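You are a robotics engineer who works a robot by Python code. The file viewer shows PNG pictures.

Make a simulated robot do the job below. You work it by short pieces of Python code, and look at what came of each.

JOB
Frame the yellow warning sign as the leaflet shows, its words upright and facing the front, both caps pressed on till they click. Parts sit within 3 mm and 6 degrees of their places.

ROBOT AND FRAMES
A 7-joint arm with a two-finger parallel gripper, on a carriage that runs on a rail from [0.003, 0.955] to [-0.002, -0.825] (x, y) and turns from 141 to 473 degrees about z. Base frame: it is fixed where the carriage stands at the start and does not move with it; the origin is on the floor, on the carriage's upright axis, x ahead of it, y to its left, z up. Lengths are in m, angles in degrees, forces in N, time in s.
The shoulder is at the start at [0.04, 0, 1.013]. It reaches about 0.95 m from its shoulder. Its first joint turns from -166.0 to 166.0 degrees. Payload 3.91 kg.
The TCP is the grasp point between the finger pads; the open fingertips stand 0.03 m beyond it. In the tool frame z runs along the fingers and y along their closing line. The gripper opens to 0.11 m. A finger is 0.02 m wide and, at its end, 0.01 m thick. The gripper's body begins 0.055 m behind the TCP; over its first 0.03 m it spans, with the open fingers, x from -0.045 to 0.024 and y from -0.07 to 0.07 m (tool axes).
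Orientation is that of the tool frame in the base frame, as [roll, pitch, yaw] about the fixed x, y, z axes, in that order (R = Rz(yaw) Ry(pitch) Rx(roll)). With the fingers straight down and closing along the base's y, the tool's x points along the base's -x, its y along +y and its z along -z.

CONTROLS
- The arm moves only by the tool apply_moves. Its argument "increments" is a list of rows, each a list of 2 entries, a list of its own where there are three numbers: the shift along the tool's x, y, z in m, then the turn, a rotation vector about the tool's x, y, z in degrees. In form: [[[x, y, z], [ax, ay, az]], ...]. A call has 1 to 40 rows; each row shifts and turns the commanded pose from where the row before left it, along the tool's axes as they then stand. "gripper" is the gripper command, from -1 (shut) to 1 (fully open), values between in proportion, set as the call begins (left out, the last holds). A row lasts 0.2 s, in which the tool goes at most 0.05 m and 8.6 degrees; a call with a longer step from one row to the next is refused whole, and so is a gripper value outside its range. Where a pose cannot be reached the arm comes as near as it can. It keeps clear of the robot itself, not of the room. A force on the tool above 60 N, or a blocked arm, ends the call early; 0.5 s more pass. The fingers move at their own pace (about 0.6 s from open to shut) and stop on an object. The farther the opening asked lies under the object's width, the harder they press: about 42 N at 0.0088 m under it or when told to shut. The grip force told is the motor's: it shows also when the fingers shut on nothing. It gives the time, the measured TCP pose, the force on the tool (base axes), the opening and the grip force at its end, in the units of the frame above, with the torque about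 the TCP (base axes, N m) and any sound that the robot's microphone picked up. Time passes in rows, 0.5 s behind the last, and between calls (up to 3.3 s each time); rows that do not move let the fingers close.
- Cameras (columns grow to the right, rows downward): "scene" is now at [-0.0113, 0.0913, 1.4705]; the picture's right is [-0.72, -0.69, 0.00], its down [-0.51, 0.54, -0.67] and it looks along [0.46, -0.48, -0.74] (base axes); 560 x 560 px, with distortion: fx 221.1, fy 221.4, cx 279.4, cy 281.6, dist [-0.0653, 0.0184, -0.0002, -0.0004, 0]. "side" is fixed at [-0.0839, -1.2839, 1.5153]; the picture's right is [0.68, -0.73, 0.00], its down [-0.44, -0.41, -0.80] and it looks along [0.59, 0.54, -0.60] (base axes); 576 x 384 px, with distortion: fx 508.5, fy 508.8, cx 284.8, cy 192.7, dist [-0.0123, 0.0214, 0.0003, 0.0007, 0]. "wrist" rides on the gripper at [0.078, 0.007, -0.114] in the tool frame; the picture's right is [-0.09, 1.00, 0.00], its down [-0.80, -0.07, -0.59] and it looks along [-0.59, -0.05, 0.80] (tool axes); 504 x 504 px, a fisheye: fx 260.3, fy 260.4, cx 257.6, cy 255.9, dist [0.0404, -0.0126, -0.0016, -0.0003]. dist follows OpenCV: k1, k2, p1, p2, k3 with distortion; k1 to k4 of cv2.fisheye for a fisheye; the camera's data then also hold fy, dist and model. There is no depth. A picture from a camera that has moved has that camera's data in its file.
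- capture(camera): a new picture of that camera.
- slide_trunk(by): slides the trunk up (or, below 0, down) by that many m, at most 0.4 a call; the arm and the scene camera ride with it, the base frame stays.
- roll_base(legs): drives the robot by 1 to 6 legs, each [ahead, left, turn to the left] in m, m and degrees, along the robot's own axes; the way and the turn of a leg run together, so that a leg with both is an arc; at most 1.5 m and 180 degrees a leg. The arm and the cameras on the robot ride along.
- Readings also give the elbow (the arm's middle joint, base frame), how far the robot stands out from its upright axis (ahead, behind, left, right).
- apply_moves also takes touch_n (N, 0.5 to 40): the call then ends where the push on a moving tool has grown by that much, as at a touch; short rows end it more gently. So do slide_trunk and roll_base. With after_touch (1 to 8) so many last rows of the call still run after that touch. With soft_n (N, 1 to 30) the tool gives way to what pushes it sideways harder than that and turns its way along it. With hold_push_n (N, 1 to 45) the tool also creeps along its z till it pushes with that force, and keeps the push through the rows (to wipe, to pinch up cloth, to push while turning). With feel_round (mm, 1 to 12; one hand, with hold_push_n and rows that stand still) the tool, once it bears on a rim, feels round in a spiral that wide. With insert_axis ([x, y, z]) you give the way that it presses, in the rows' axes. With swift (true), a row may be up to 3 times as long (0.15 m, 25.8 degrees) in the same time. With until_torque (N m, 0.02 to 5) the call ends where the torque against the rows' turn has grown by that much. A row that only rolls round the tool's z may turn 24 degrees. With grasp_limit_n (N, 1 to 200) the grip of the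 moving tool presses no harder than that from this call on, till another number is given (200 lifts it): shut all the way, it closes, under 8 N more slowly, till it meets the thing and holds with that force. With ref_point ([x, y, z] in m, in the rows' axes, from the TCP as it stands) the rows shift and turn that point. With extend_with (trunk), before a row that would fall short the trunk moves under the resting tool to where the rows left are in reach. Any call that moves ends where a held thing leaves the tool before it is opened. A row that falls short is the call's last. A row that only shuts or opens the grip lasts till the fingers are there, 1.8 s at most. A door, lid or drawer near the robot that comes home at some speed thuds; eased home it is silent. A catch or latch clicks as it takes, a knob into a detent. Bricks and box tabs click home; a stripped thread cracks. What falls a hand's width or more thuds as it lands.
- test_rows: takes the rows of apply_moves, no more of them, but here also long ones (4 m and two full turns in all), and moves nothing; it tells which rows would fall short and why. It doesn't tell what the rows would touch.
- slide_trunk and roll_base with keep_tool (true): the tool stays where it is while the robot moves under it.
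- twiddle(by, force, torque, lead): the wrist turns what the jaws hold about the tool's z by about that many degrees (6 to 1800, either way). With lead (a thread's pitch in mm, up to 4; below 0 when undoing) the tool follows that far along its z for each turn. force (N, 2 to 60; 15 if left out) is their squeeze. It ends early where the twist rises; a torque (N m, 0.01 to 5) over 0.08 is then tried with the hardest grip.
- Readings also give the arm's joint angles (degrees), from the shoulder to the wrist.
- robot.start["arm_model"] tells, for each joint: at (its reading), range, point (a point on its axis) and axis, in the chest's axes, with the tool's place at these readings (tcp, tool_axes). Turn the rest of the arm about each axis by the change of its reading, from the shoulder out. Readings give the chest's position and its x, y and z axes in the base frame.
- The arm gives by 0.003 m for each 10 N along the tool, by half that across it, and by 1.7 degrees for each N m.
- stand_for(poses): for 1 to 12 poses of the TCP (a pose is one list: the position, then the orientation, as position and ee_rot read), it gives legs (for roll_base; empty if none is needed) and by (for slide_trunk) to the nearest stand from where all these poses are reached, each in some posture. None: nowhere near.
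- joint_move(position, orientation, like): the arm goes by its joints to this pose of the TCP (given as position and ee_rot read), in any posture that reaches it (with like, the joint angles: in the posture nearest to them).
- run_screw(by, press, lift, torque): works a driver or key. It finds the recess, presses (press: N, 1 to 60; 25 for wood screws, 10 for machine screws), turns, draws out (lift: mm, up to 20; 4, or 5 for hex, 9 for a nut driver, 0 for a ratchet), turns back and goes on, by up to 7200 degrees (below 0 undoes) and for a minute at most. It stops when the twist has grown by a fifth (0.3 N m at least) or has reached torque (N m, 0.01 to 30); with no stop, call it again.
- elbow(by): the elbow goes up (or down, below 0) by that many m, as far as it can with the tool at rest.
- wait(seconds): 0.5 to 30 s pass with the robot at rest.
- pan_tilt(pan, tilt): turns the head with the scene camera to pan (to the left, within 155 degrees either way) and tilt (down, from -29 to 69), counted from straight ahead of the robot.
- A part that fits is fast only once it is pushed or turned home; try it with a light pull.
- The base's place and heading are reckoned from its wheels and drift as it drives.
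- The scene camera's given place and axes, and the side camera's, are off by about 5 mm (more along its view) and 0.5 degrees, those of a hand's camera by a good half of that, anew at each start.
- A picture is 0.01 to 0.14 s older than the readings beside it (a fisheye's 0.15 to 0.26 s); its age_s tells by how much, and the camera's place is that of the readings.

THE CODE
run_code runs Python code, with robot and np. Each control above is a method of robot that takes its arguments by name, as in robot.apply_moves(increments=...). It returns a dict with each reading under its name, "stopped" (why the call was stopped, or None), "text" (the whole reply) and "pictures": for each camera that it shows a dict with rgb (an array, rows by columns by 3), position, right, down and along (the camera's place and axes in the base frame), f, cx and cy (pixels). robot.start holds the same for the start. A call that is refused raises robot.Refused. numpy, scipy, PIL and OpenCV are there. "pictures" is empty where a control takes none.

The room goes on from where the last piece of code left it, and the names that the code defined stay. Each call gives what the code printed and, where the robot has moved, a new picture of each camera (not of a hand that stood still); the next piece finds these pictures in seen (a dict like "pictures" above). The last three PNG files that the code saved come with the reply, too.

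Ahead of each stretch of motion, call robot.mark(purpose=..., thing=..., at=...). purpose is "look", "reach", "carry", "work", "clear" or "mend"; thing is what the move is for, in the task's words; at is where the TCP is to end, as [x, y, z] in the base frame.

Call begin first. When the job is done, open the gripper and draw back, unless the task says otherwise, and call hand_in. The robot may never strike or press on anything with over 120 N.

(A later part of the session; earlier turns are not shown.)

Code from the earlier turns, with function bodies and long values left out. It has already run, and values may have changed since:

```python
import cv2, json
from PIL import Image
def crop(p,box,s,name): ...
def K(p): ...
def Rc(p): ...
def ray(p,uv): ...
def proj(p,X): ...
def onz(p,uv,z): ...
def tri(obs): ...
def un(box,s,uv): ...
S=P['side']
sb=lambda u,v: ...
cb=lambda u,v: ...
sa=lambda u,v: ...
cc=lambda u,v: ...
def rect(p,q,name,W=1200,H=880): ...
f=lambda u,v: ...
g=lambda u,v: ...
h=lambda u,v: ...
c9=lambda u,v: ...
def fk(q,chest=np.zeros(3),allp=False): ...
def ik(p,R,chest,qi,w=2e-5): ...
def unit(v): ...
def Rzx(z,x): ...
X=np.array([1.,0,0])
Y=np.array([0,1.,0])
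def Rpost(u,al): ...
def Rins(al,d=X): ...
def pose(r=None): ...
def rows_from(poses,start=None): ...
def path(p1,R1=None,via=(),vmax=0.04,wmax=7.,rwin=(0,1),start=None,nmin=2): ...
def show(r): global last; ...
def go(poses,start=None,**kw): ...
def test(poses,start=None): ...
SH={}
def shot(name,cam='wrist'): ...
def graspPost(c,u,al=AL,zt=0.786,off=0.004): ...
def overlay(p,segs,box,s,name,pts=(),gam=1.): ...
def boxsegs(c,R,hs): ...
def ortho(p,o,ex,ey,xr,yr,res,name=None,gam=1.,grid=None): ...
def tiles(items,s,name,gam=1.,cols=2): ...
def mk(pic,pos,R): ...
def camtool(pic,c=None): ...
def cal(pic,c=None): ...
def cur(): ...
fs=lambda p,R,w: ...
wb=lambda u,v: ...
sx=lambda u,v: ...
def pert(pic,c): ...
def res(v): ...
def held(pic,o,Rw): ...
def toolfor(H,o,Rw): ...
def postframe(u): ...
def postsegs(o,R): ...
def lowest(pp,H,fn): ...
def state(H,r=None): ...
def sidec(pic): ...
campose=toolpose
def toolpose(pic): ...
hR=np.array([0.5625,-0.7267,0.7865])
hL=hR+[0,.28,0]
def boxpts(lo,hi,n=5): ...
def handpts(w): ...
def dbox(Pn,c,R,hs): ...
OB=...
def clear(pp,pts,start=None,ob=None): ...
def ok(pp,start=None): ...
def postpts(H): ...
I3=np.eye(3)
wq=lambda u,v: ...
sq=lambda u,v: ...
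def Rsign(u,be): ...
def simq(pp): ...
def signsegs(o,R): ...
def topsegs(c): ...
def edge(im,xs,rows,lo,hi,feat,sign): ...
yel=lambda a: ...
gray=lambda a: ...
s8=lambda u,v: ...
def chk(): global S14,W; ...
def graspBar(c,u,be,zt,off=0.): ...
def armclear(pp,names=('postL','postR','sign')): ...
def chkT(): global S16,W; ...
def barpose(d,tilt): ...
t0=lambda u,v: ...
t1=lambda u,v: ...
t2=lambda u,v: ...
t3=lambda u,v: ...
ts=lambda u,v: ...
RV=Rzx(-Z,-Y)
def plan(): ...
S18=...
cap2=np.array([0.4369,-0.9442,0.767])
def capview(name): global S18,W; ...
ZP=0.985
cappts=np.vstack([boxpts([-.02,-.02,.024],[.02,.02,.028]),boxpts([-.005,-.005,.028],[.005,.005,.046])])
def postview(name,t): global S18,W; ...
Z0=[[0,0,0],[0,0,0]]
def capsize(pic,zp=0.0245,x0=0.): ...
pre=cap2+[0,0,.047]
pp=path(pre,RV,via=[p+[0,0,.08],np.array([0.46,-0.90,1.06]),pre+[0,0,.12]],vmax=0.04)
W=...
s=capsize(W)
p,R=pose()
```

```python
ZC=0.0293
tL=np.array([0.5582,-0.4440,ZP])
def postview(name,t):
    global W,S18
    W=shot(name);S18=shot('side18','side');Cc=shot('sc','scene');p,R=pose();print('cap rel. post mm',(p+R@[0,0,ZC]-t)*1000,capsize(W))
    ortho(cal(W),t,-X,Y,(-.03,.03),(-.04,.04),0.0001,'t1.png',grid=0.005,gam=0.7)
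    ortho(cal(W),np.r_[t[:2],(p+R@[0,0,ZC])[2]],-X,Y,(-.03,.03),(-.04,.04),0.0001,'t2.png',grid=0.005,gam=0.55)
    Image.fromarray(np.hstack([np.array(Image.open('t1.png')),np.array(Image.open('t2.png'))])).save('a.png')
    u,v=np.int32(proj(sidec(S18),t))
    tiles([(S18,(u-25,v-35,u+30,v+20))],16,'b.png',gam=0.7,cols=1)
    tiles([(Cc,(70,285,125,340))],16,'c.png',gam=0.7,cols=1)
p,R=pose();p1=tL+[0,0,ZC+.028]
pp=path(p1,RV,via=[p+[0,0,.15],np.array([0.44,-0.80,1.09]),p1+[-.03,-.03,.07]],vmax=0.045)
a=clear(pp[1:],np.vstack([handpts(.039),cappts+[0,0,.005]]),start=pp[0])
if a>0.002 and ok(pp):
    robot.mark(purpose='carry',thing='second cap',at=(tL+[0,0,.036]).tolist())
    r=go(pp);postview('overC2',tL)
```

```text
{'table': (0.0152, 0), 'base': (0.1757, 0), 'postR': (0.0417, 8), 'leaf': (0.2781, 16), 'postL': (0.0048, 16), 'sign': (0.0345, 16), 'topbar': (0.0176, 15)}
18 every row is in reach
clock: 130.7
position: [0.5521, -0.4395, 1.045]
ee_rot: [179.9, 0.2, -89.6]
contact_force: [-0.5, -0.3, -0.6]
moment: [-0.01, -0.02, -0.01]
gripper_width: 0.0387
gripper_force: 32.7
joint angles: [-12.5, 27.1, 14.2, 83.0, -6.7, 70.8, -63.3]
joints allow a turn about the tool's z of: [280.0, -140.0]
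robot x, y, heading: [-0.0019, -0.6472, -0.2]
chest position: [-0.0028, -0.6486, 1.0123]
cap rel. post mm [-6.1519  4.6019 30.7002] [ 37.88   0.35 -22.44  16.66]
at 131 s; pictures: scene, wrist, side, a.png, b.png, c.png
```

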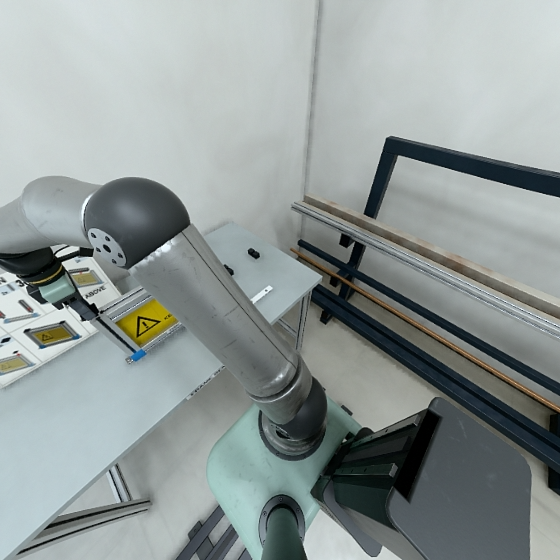

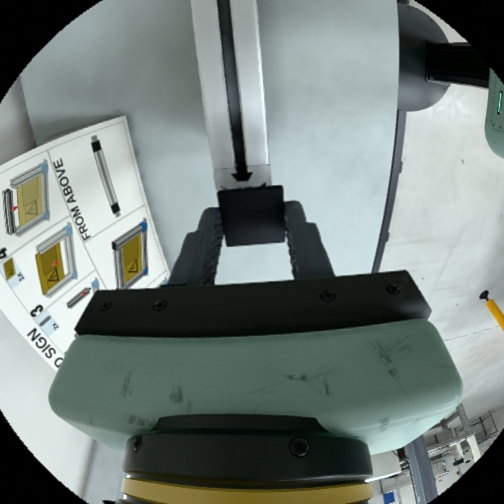

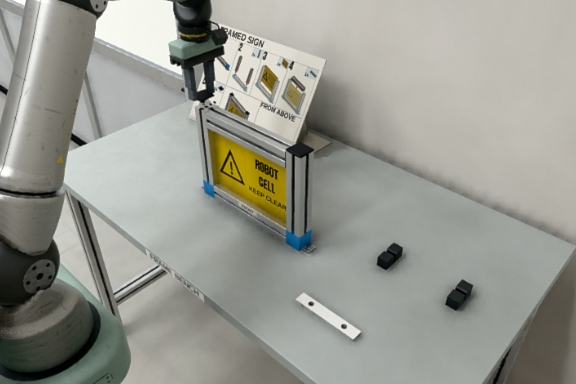

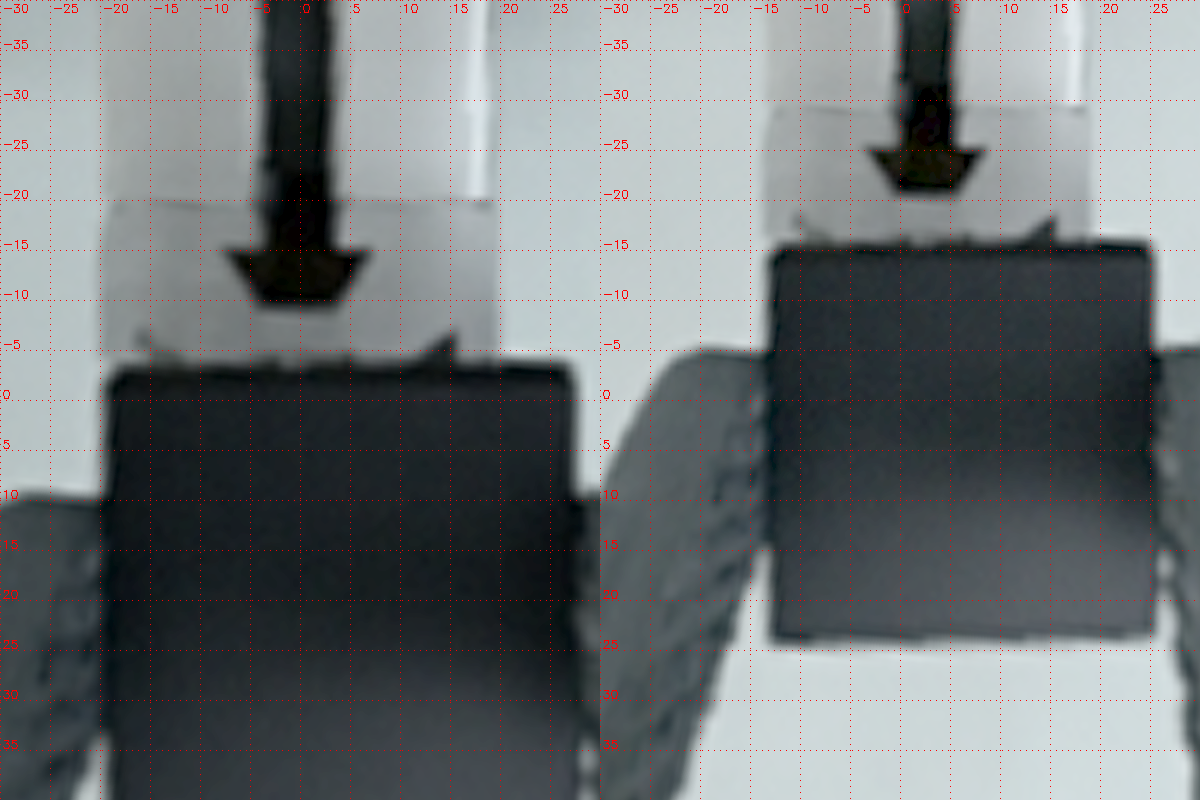

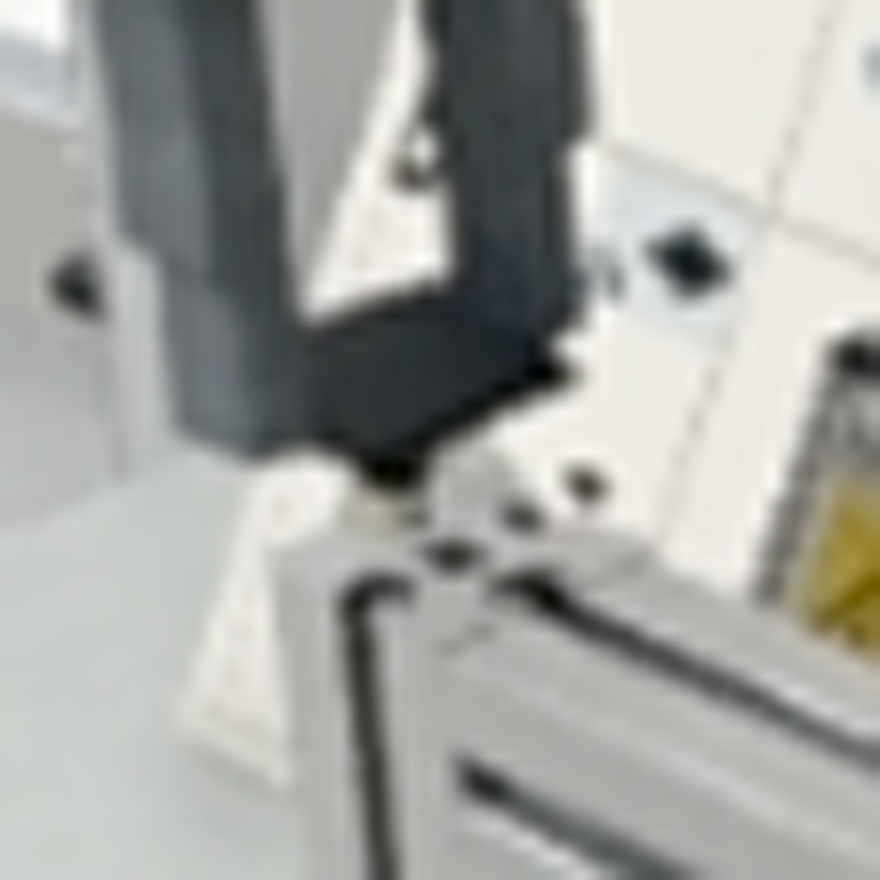

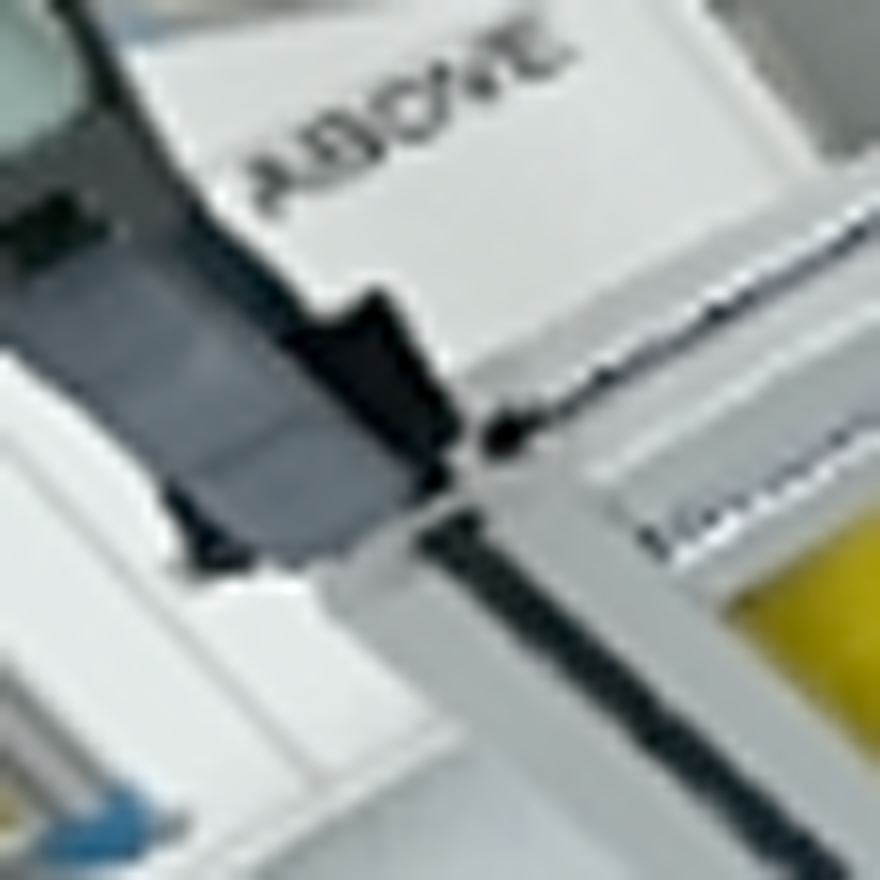

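```python
W0_=SH['overC2'];print(campose(W0_)[0])
postview('overC2b',tL);print(campose(W)[0])
```

```text
[ 0.5536 -0.4407  1.0453]
cap rel. post mm [-6.1519  4.6019 30.7002] [ 37.89   0.35 -22.44  16.66]
[ 0.5536 -0.4407  1.0453]
at 131 s; pictures: a.png, b.png, c.png
```

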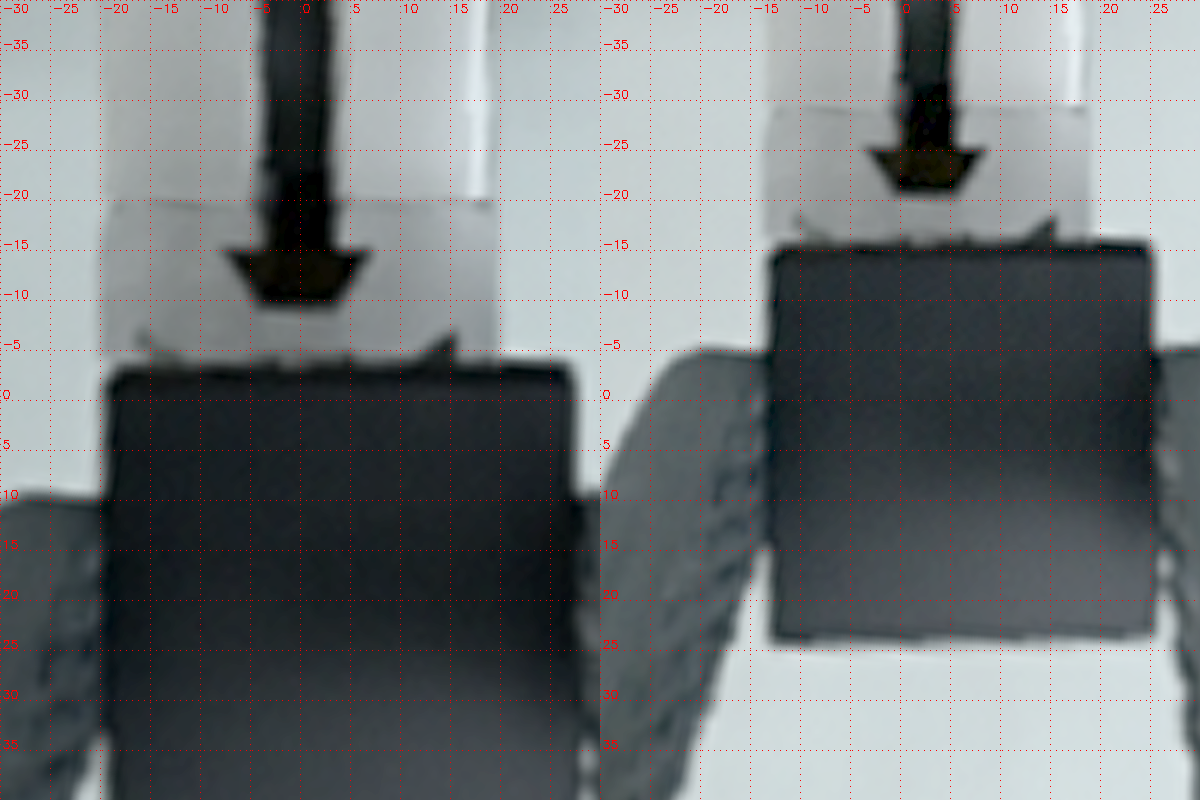

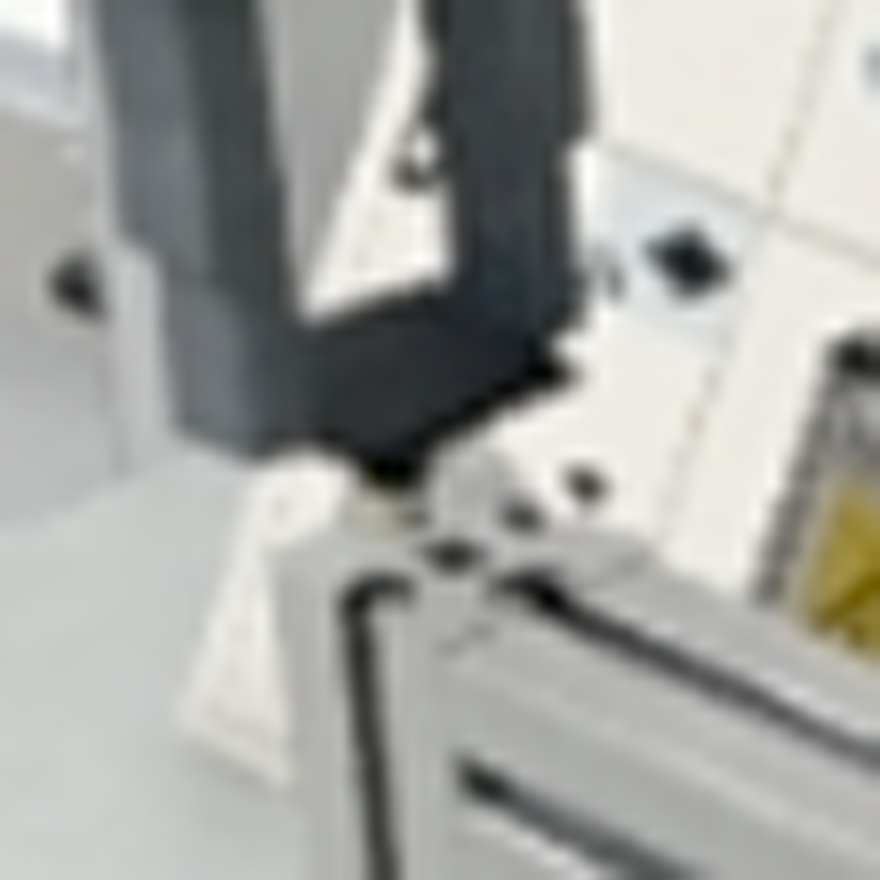

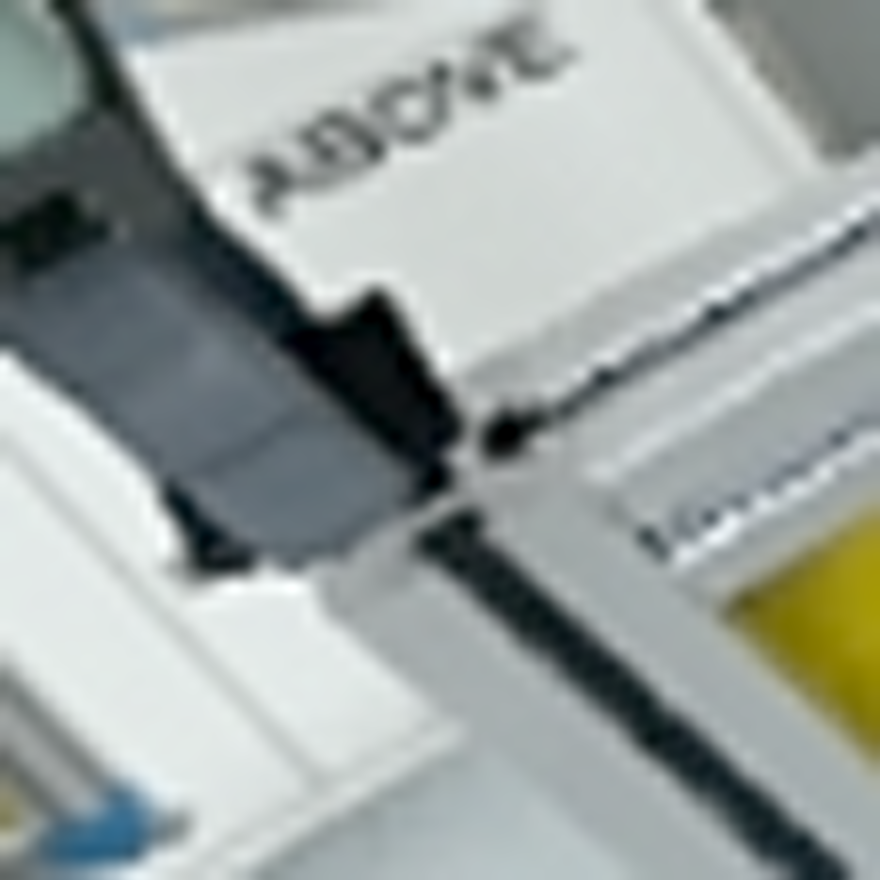

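```python
p,R=pose()
r=go(path(p+[0.0063,-0.0044,-0.009],RV,vmax=0.008),grasp_limit_n=200);postview('overC2c',tL)
```

```text
clock: 131.5
position: [0.5601, -0.4473, 1.0364]
ee_rot: [179.9, 0.1, -90.1]
contact_force: [0.1, 0.8, 0.0]
moment: [-0.02, 0.03, -0.03]
gripper_width: 0.0386
gripper_force: 41.6
joint angles: [-11.8, 28.1, 13.9, 83.1, -6.8, 69.7, -63.8]
joints allow a turn about the tool's z of: [280.0, -140.0]
robot x, y, heading: [-0.0019, -0.6472, -0.2]
chest position: [-0.0027, -0.6486, 1.0123]
cap rel. post mm [ 1.849  -3.2488 22.1001] [ 37.89   0.35 -22.4   16.65]
at 132 s; pictures: scene, wrist, side, a.png, b.png, c.png
```

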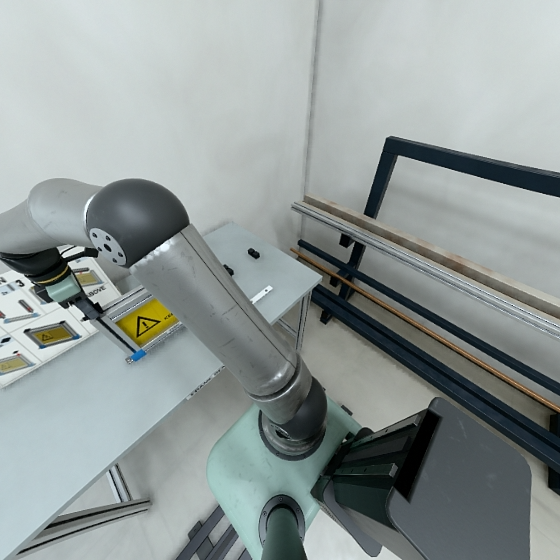

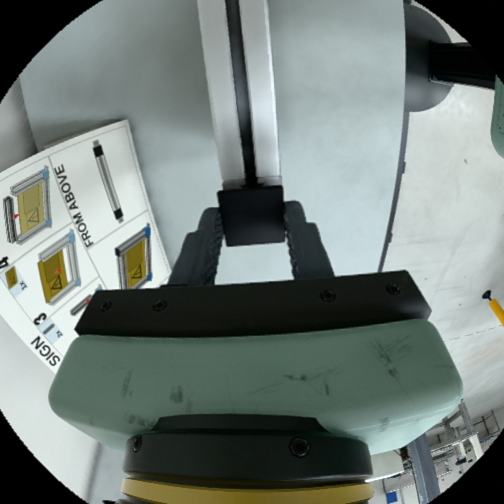

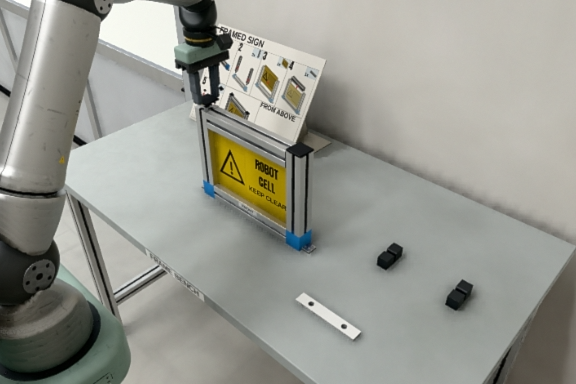

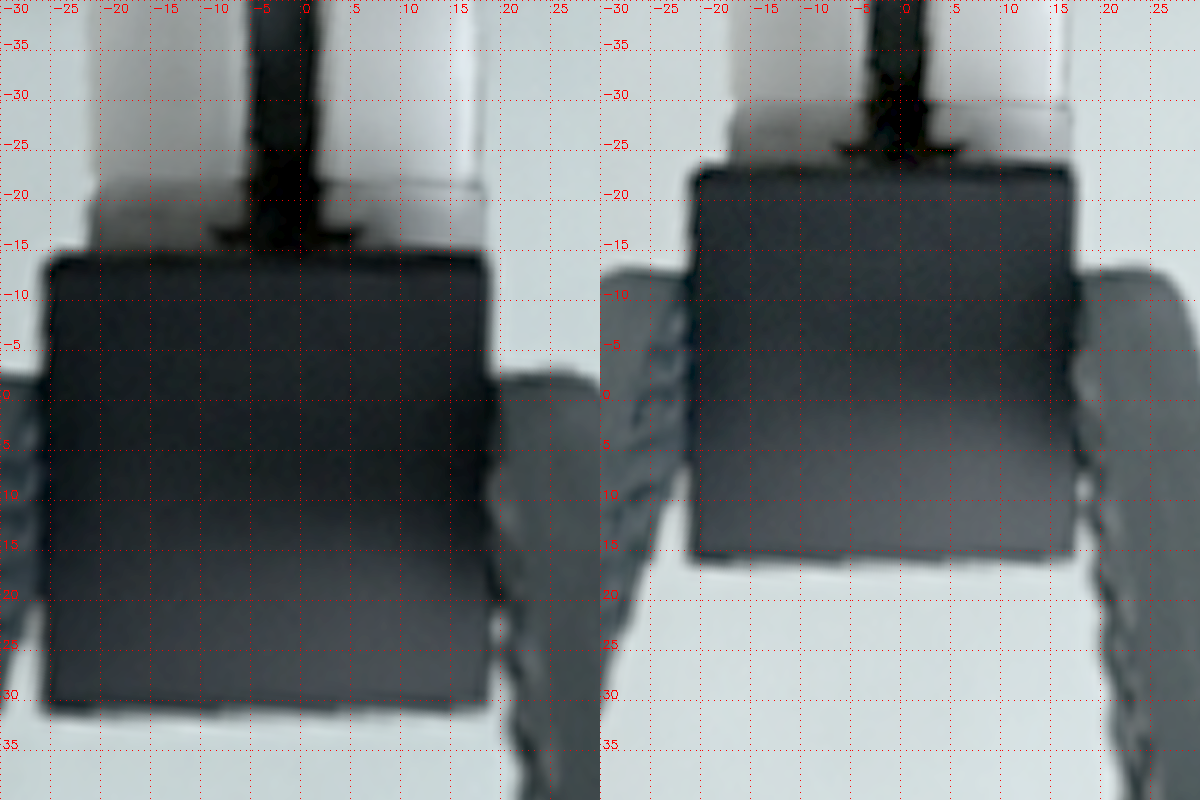

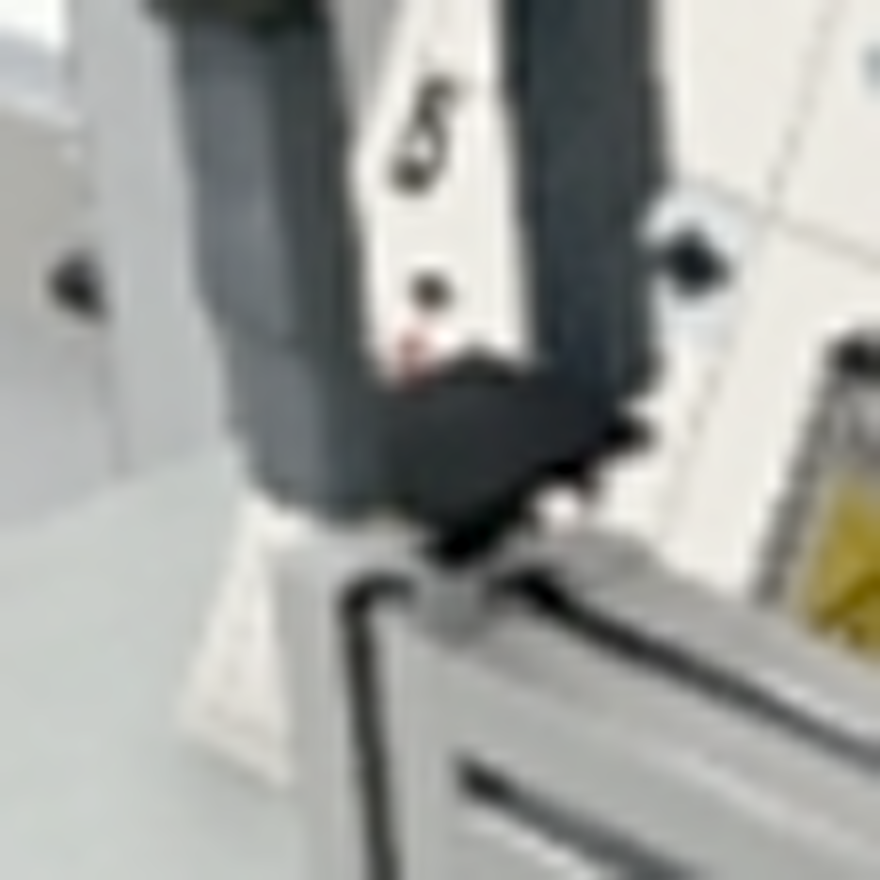

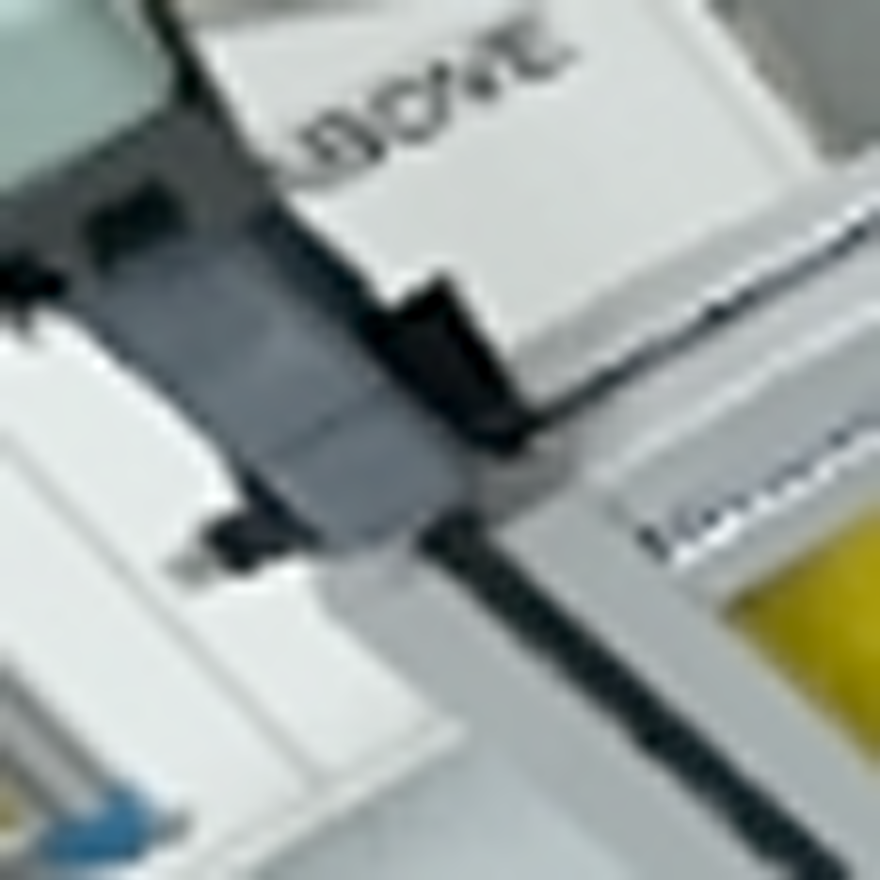

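```python
p,R=pose()
pp=[(p+[-0.0005,0.0007,-z],R) for z in np.arange(0.001,0.0211,0.002)]
r=go(pp,touch_n=6);postview('inC2',tL)
```

```text
clock: 133.9
position: [0.5576, -0.4466, 1.0215]
ee_rot: [179.7, 0.2, -90.1]
contact_force: [0.1, 1.1, 0.6]
moment: [0.07, 0.19, 0.0]
gripper_width: 0.0386
gripper_force: 41.7
joint angles: [-11.7, 28.7, 13.9, 84.5, -6.8, 68.0, -63.7]
joints allow a turn about the tool's z of: [280.0, -140.0]
robot x, y, heading: [-0.0019, -0.6472, -0.2]
chest position: [-0.0028, -0.6485, 1.0122]
heard: snap
stopped in row 9: the force on the tool changed by as much as was asked; the commanded pose now lies on the row's line, as far along as the tool got
cap rel. post mm [-0.7532 -2.4975  7.2006] [ 37.9    0.34 -22.46  16.65]
at 134 s; pictures: scene, wrist, side, a.png, b.png, c.png
```

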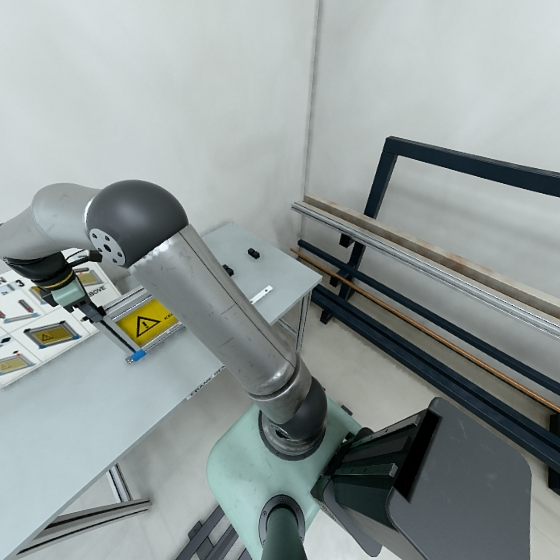

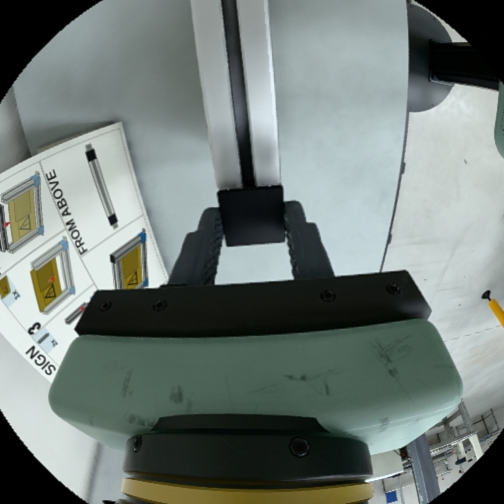

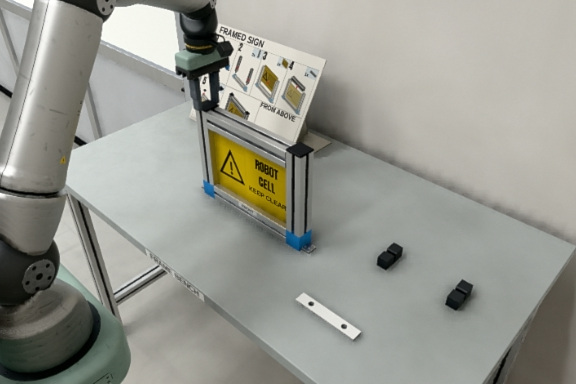

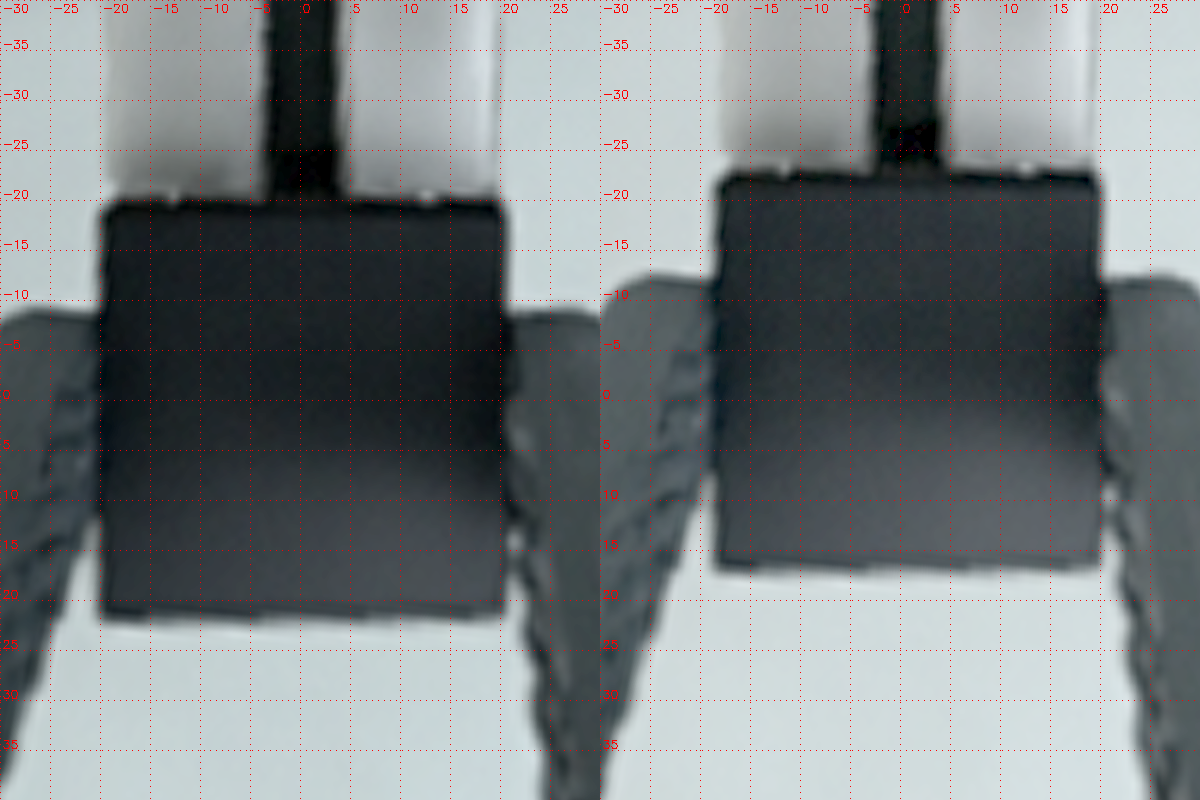

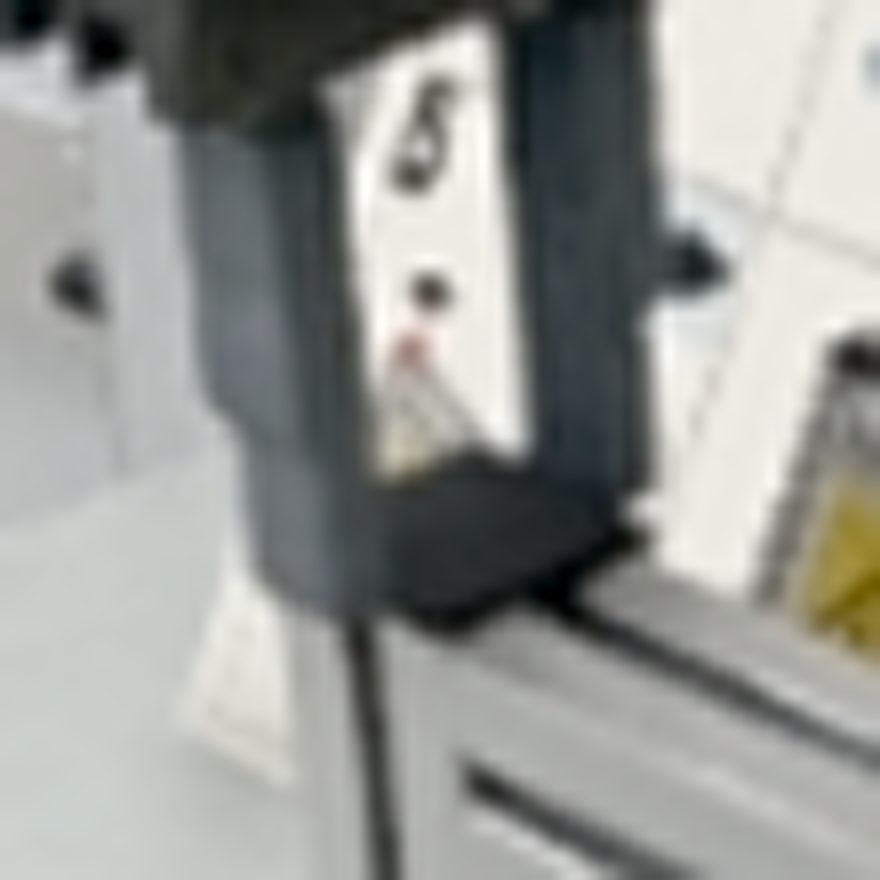

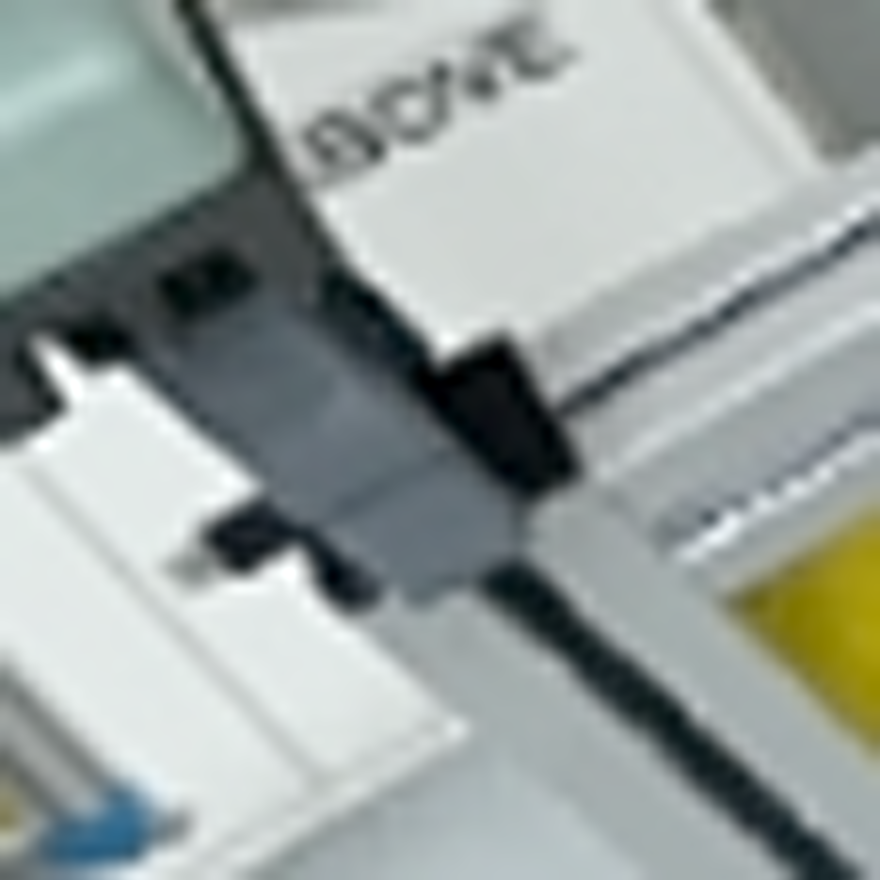

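```python
p,R=pose()
robot.mark(purpose='work',thing='second cap',at=p.tolist())
r=go([(p+[0,0,0.001],R)]+[(p+[0,0,0.002],R)]*4)
Wb=shot('pull2b');Sb=shot('sb','side')
tiles([(SH['inC2'],(200,160,305,265)),(Wb,(200,160,305,265))],6,'a.png',gam=0.6)
```

```text
clock: 134.9
position: [0.5601, -0.4473, 1.0227]
ee_rot: [179.3, 0.3, -90.1]
contact_force: [-1.7, -0.1, -3.1]
mean force: [-1.34, 0.38, -3.64]
moment: [0.04, 0.3, -0.02]
gripper_width: 0.0386
gripper_force: 42.4
joint angles: [-11.7, 28.9, 13.9, 84.1, -6.7, 68.4, -63.7]
joints allow a turn about the tool's z of: [280.0, -140.0]
robot x, y, heading: [-0.0019, -0.6472, -0.2]
chest position: [-0.0027, -0.6485, 1.0122]
at 135 s; pictures: scene, wrist, side, a.png
```

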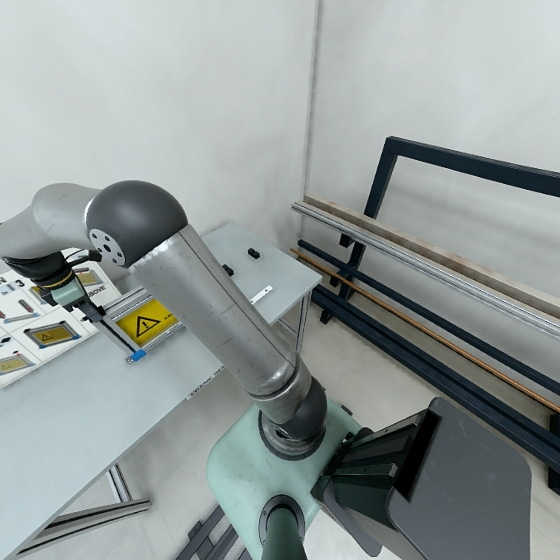

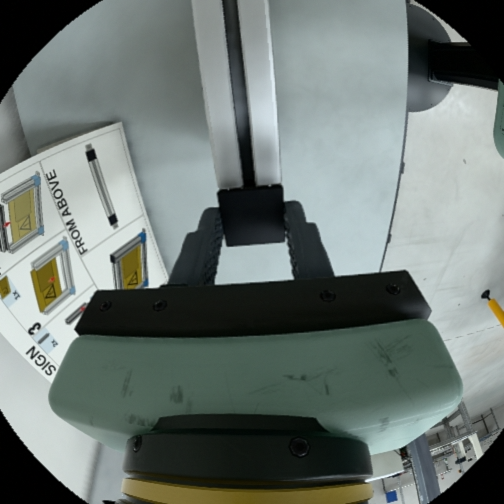

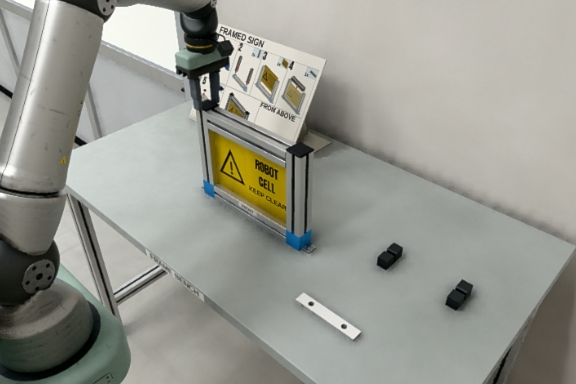

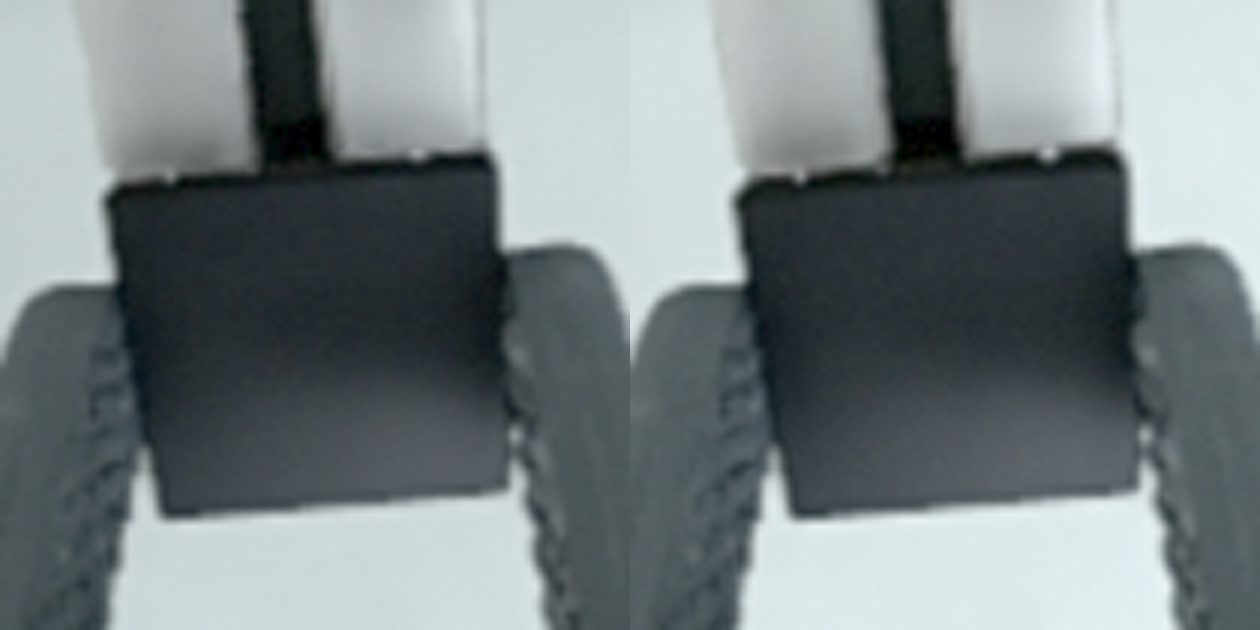

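```python
p,R=pose()
r=go([(p+[-0.0005,0,-0.002],R),(p+[-0.001,0,-0.0035],R)])
pe=np.array([0.47,-0.58,1.17])
robot.mark(purpose='clear',thing='second cap',at=pe.tolist())
r=show(robot.apply_moves(increments=[Z0],gripper=0.6))
p,R=pose()
pp=path(pe,RV,via=[p+[0,0,.10]],vmax=0.04)
if clear(pp,handpts(.088))>0.01 and ok(pp):
    r=go(pp,gripper=1)
W=shot('end');SE=shot('se','side');CE=shot('ce','scene')
ortho(cal(W),np.array([0.5585,-0.585,ZP+.005]),-Y,-X,(-.18,.18),(-.04,.08),0.00028,'a.png',grid=0.02,gam=0.7)
overlay(sidec(SE),boxsegs(hL+[0,0,.1],I3,[.02,.02,.1])+boxsegs(hR+[0,0,.1],I3,[.02,.02,.1]),(180,90,330,260),7,'b.png')
d=np.abs(SE['rgb'].astype(int)-S['rgb']).clip(0,60)*4;Image.fromarray(cv2.resize(d.astype(np.uint8),None,fx=2,fy=2)).save('c.png')
```

```text
clock: 135.8
position: [0.5574, -0.4469, 1.0228]
ee_rot: [179.8, 0.2, -90.0]
contact_force: [-0.7, 0.5, 2.0]
moment: [0.06, 0.23, 0.01]
gripper_width: 0.0386
gripper_force: 41.7
joint angles: [-11.8, 28.4, 13.9, 84.9, -6.9, 67.6, -63.6]
joints allow a turn about the tool's z of: [280.0, -140.0]
robot x, y, heading: [-0.0019, -0.6472, -0.2]
chest position: [-0.0029, -0.6487, 1.0123]
clock: 136.5
position: [0.5568, -0.4467, 1.0203]
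ee_rot: [179.7, -0.1, -90.0]
contact_force: [-0.2, 0.1, -0.4]
mean force: [0.1, 0.22, 0.48]
moment: [0.04, 0.0, -0.02]
gripper_width: 0.0886
gripper_force: 0.1
joint angles: [-12.0, 28.6, 13.9, 85.0, -7.1, 67.6, -63.4]
joints allow a turn about the tool's z of: [280.0, -140.0]
robot x, y, heading: [-0.0019, -0.6472, -0.2]
chest position: [-0.0028, -0.6486, 1.0122]
{'table': (0.2458, 0), 'base': (0.2067, 0), 'postR': (0.1873, 8), 'leaf': (0.2484, 0), 'postL': (0.019, 0), 'sign': (0.0496, 0), 'topbar': (0.0215, 0)}
9 every row is in reach
clock: 138.8
position: [0.4711, -0.582, 1.1705]
ee_rot: [-179.8, 0.4, -89.9]
contact_force: [0.0, 0.3, -0.3]
moment: [-0.02, -0.03, 0.0]
gripper_width: 0.1101
gripper_force: 0.0
joint angles: [0.9, 5.7, 11.0, 92.3, -0.9, 81.8, -80.2]
joints allow a turn about the tool's z of: [250.0, -90.0]
robot x, y, heading: [-0.0019, -0.6472, -0.2]
chest position: [-0.0027, -0.6486, 1.0123]
at 139 s; pictures: scene, wrist, side, a.png, b.png, c.png
```

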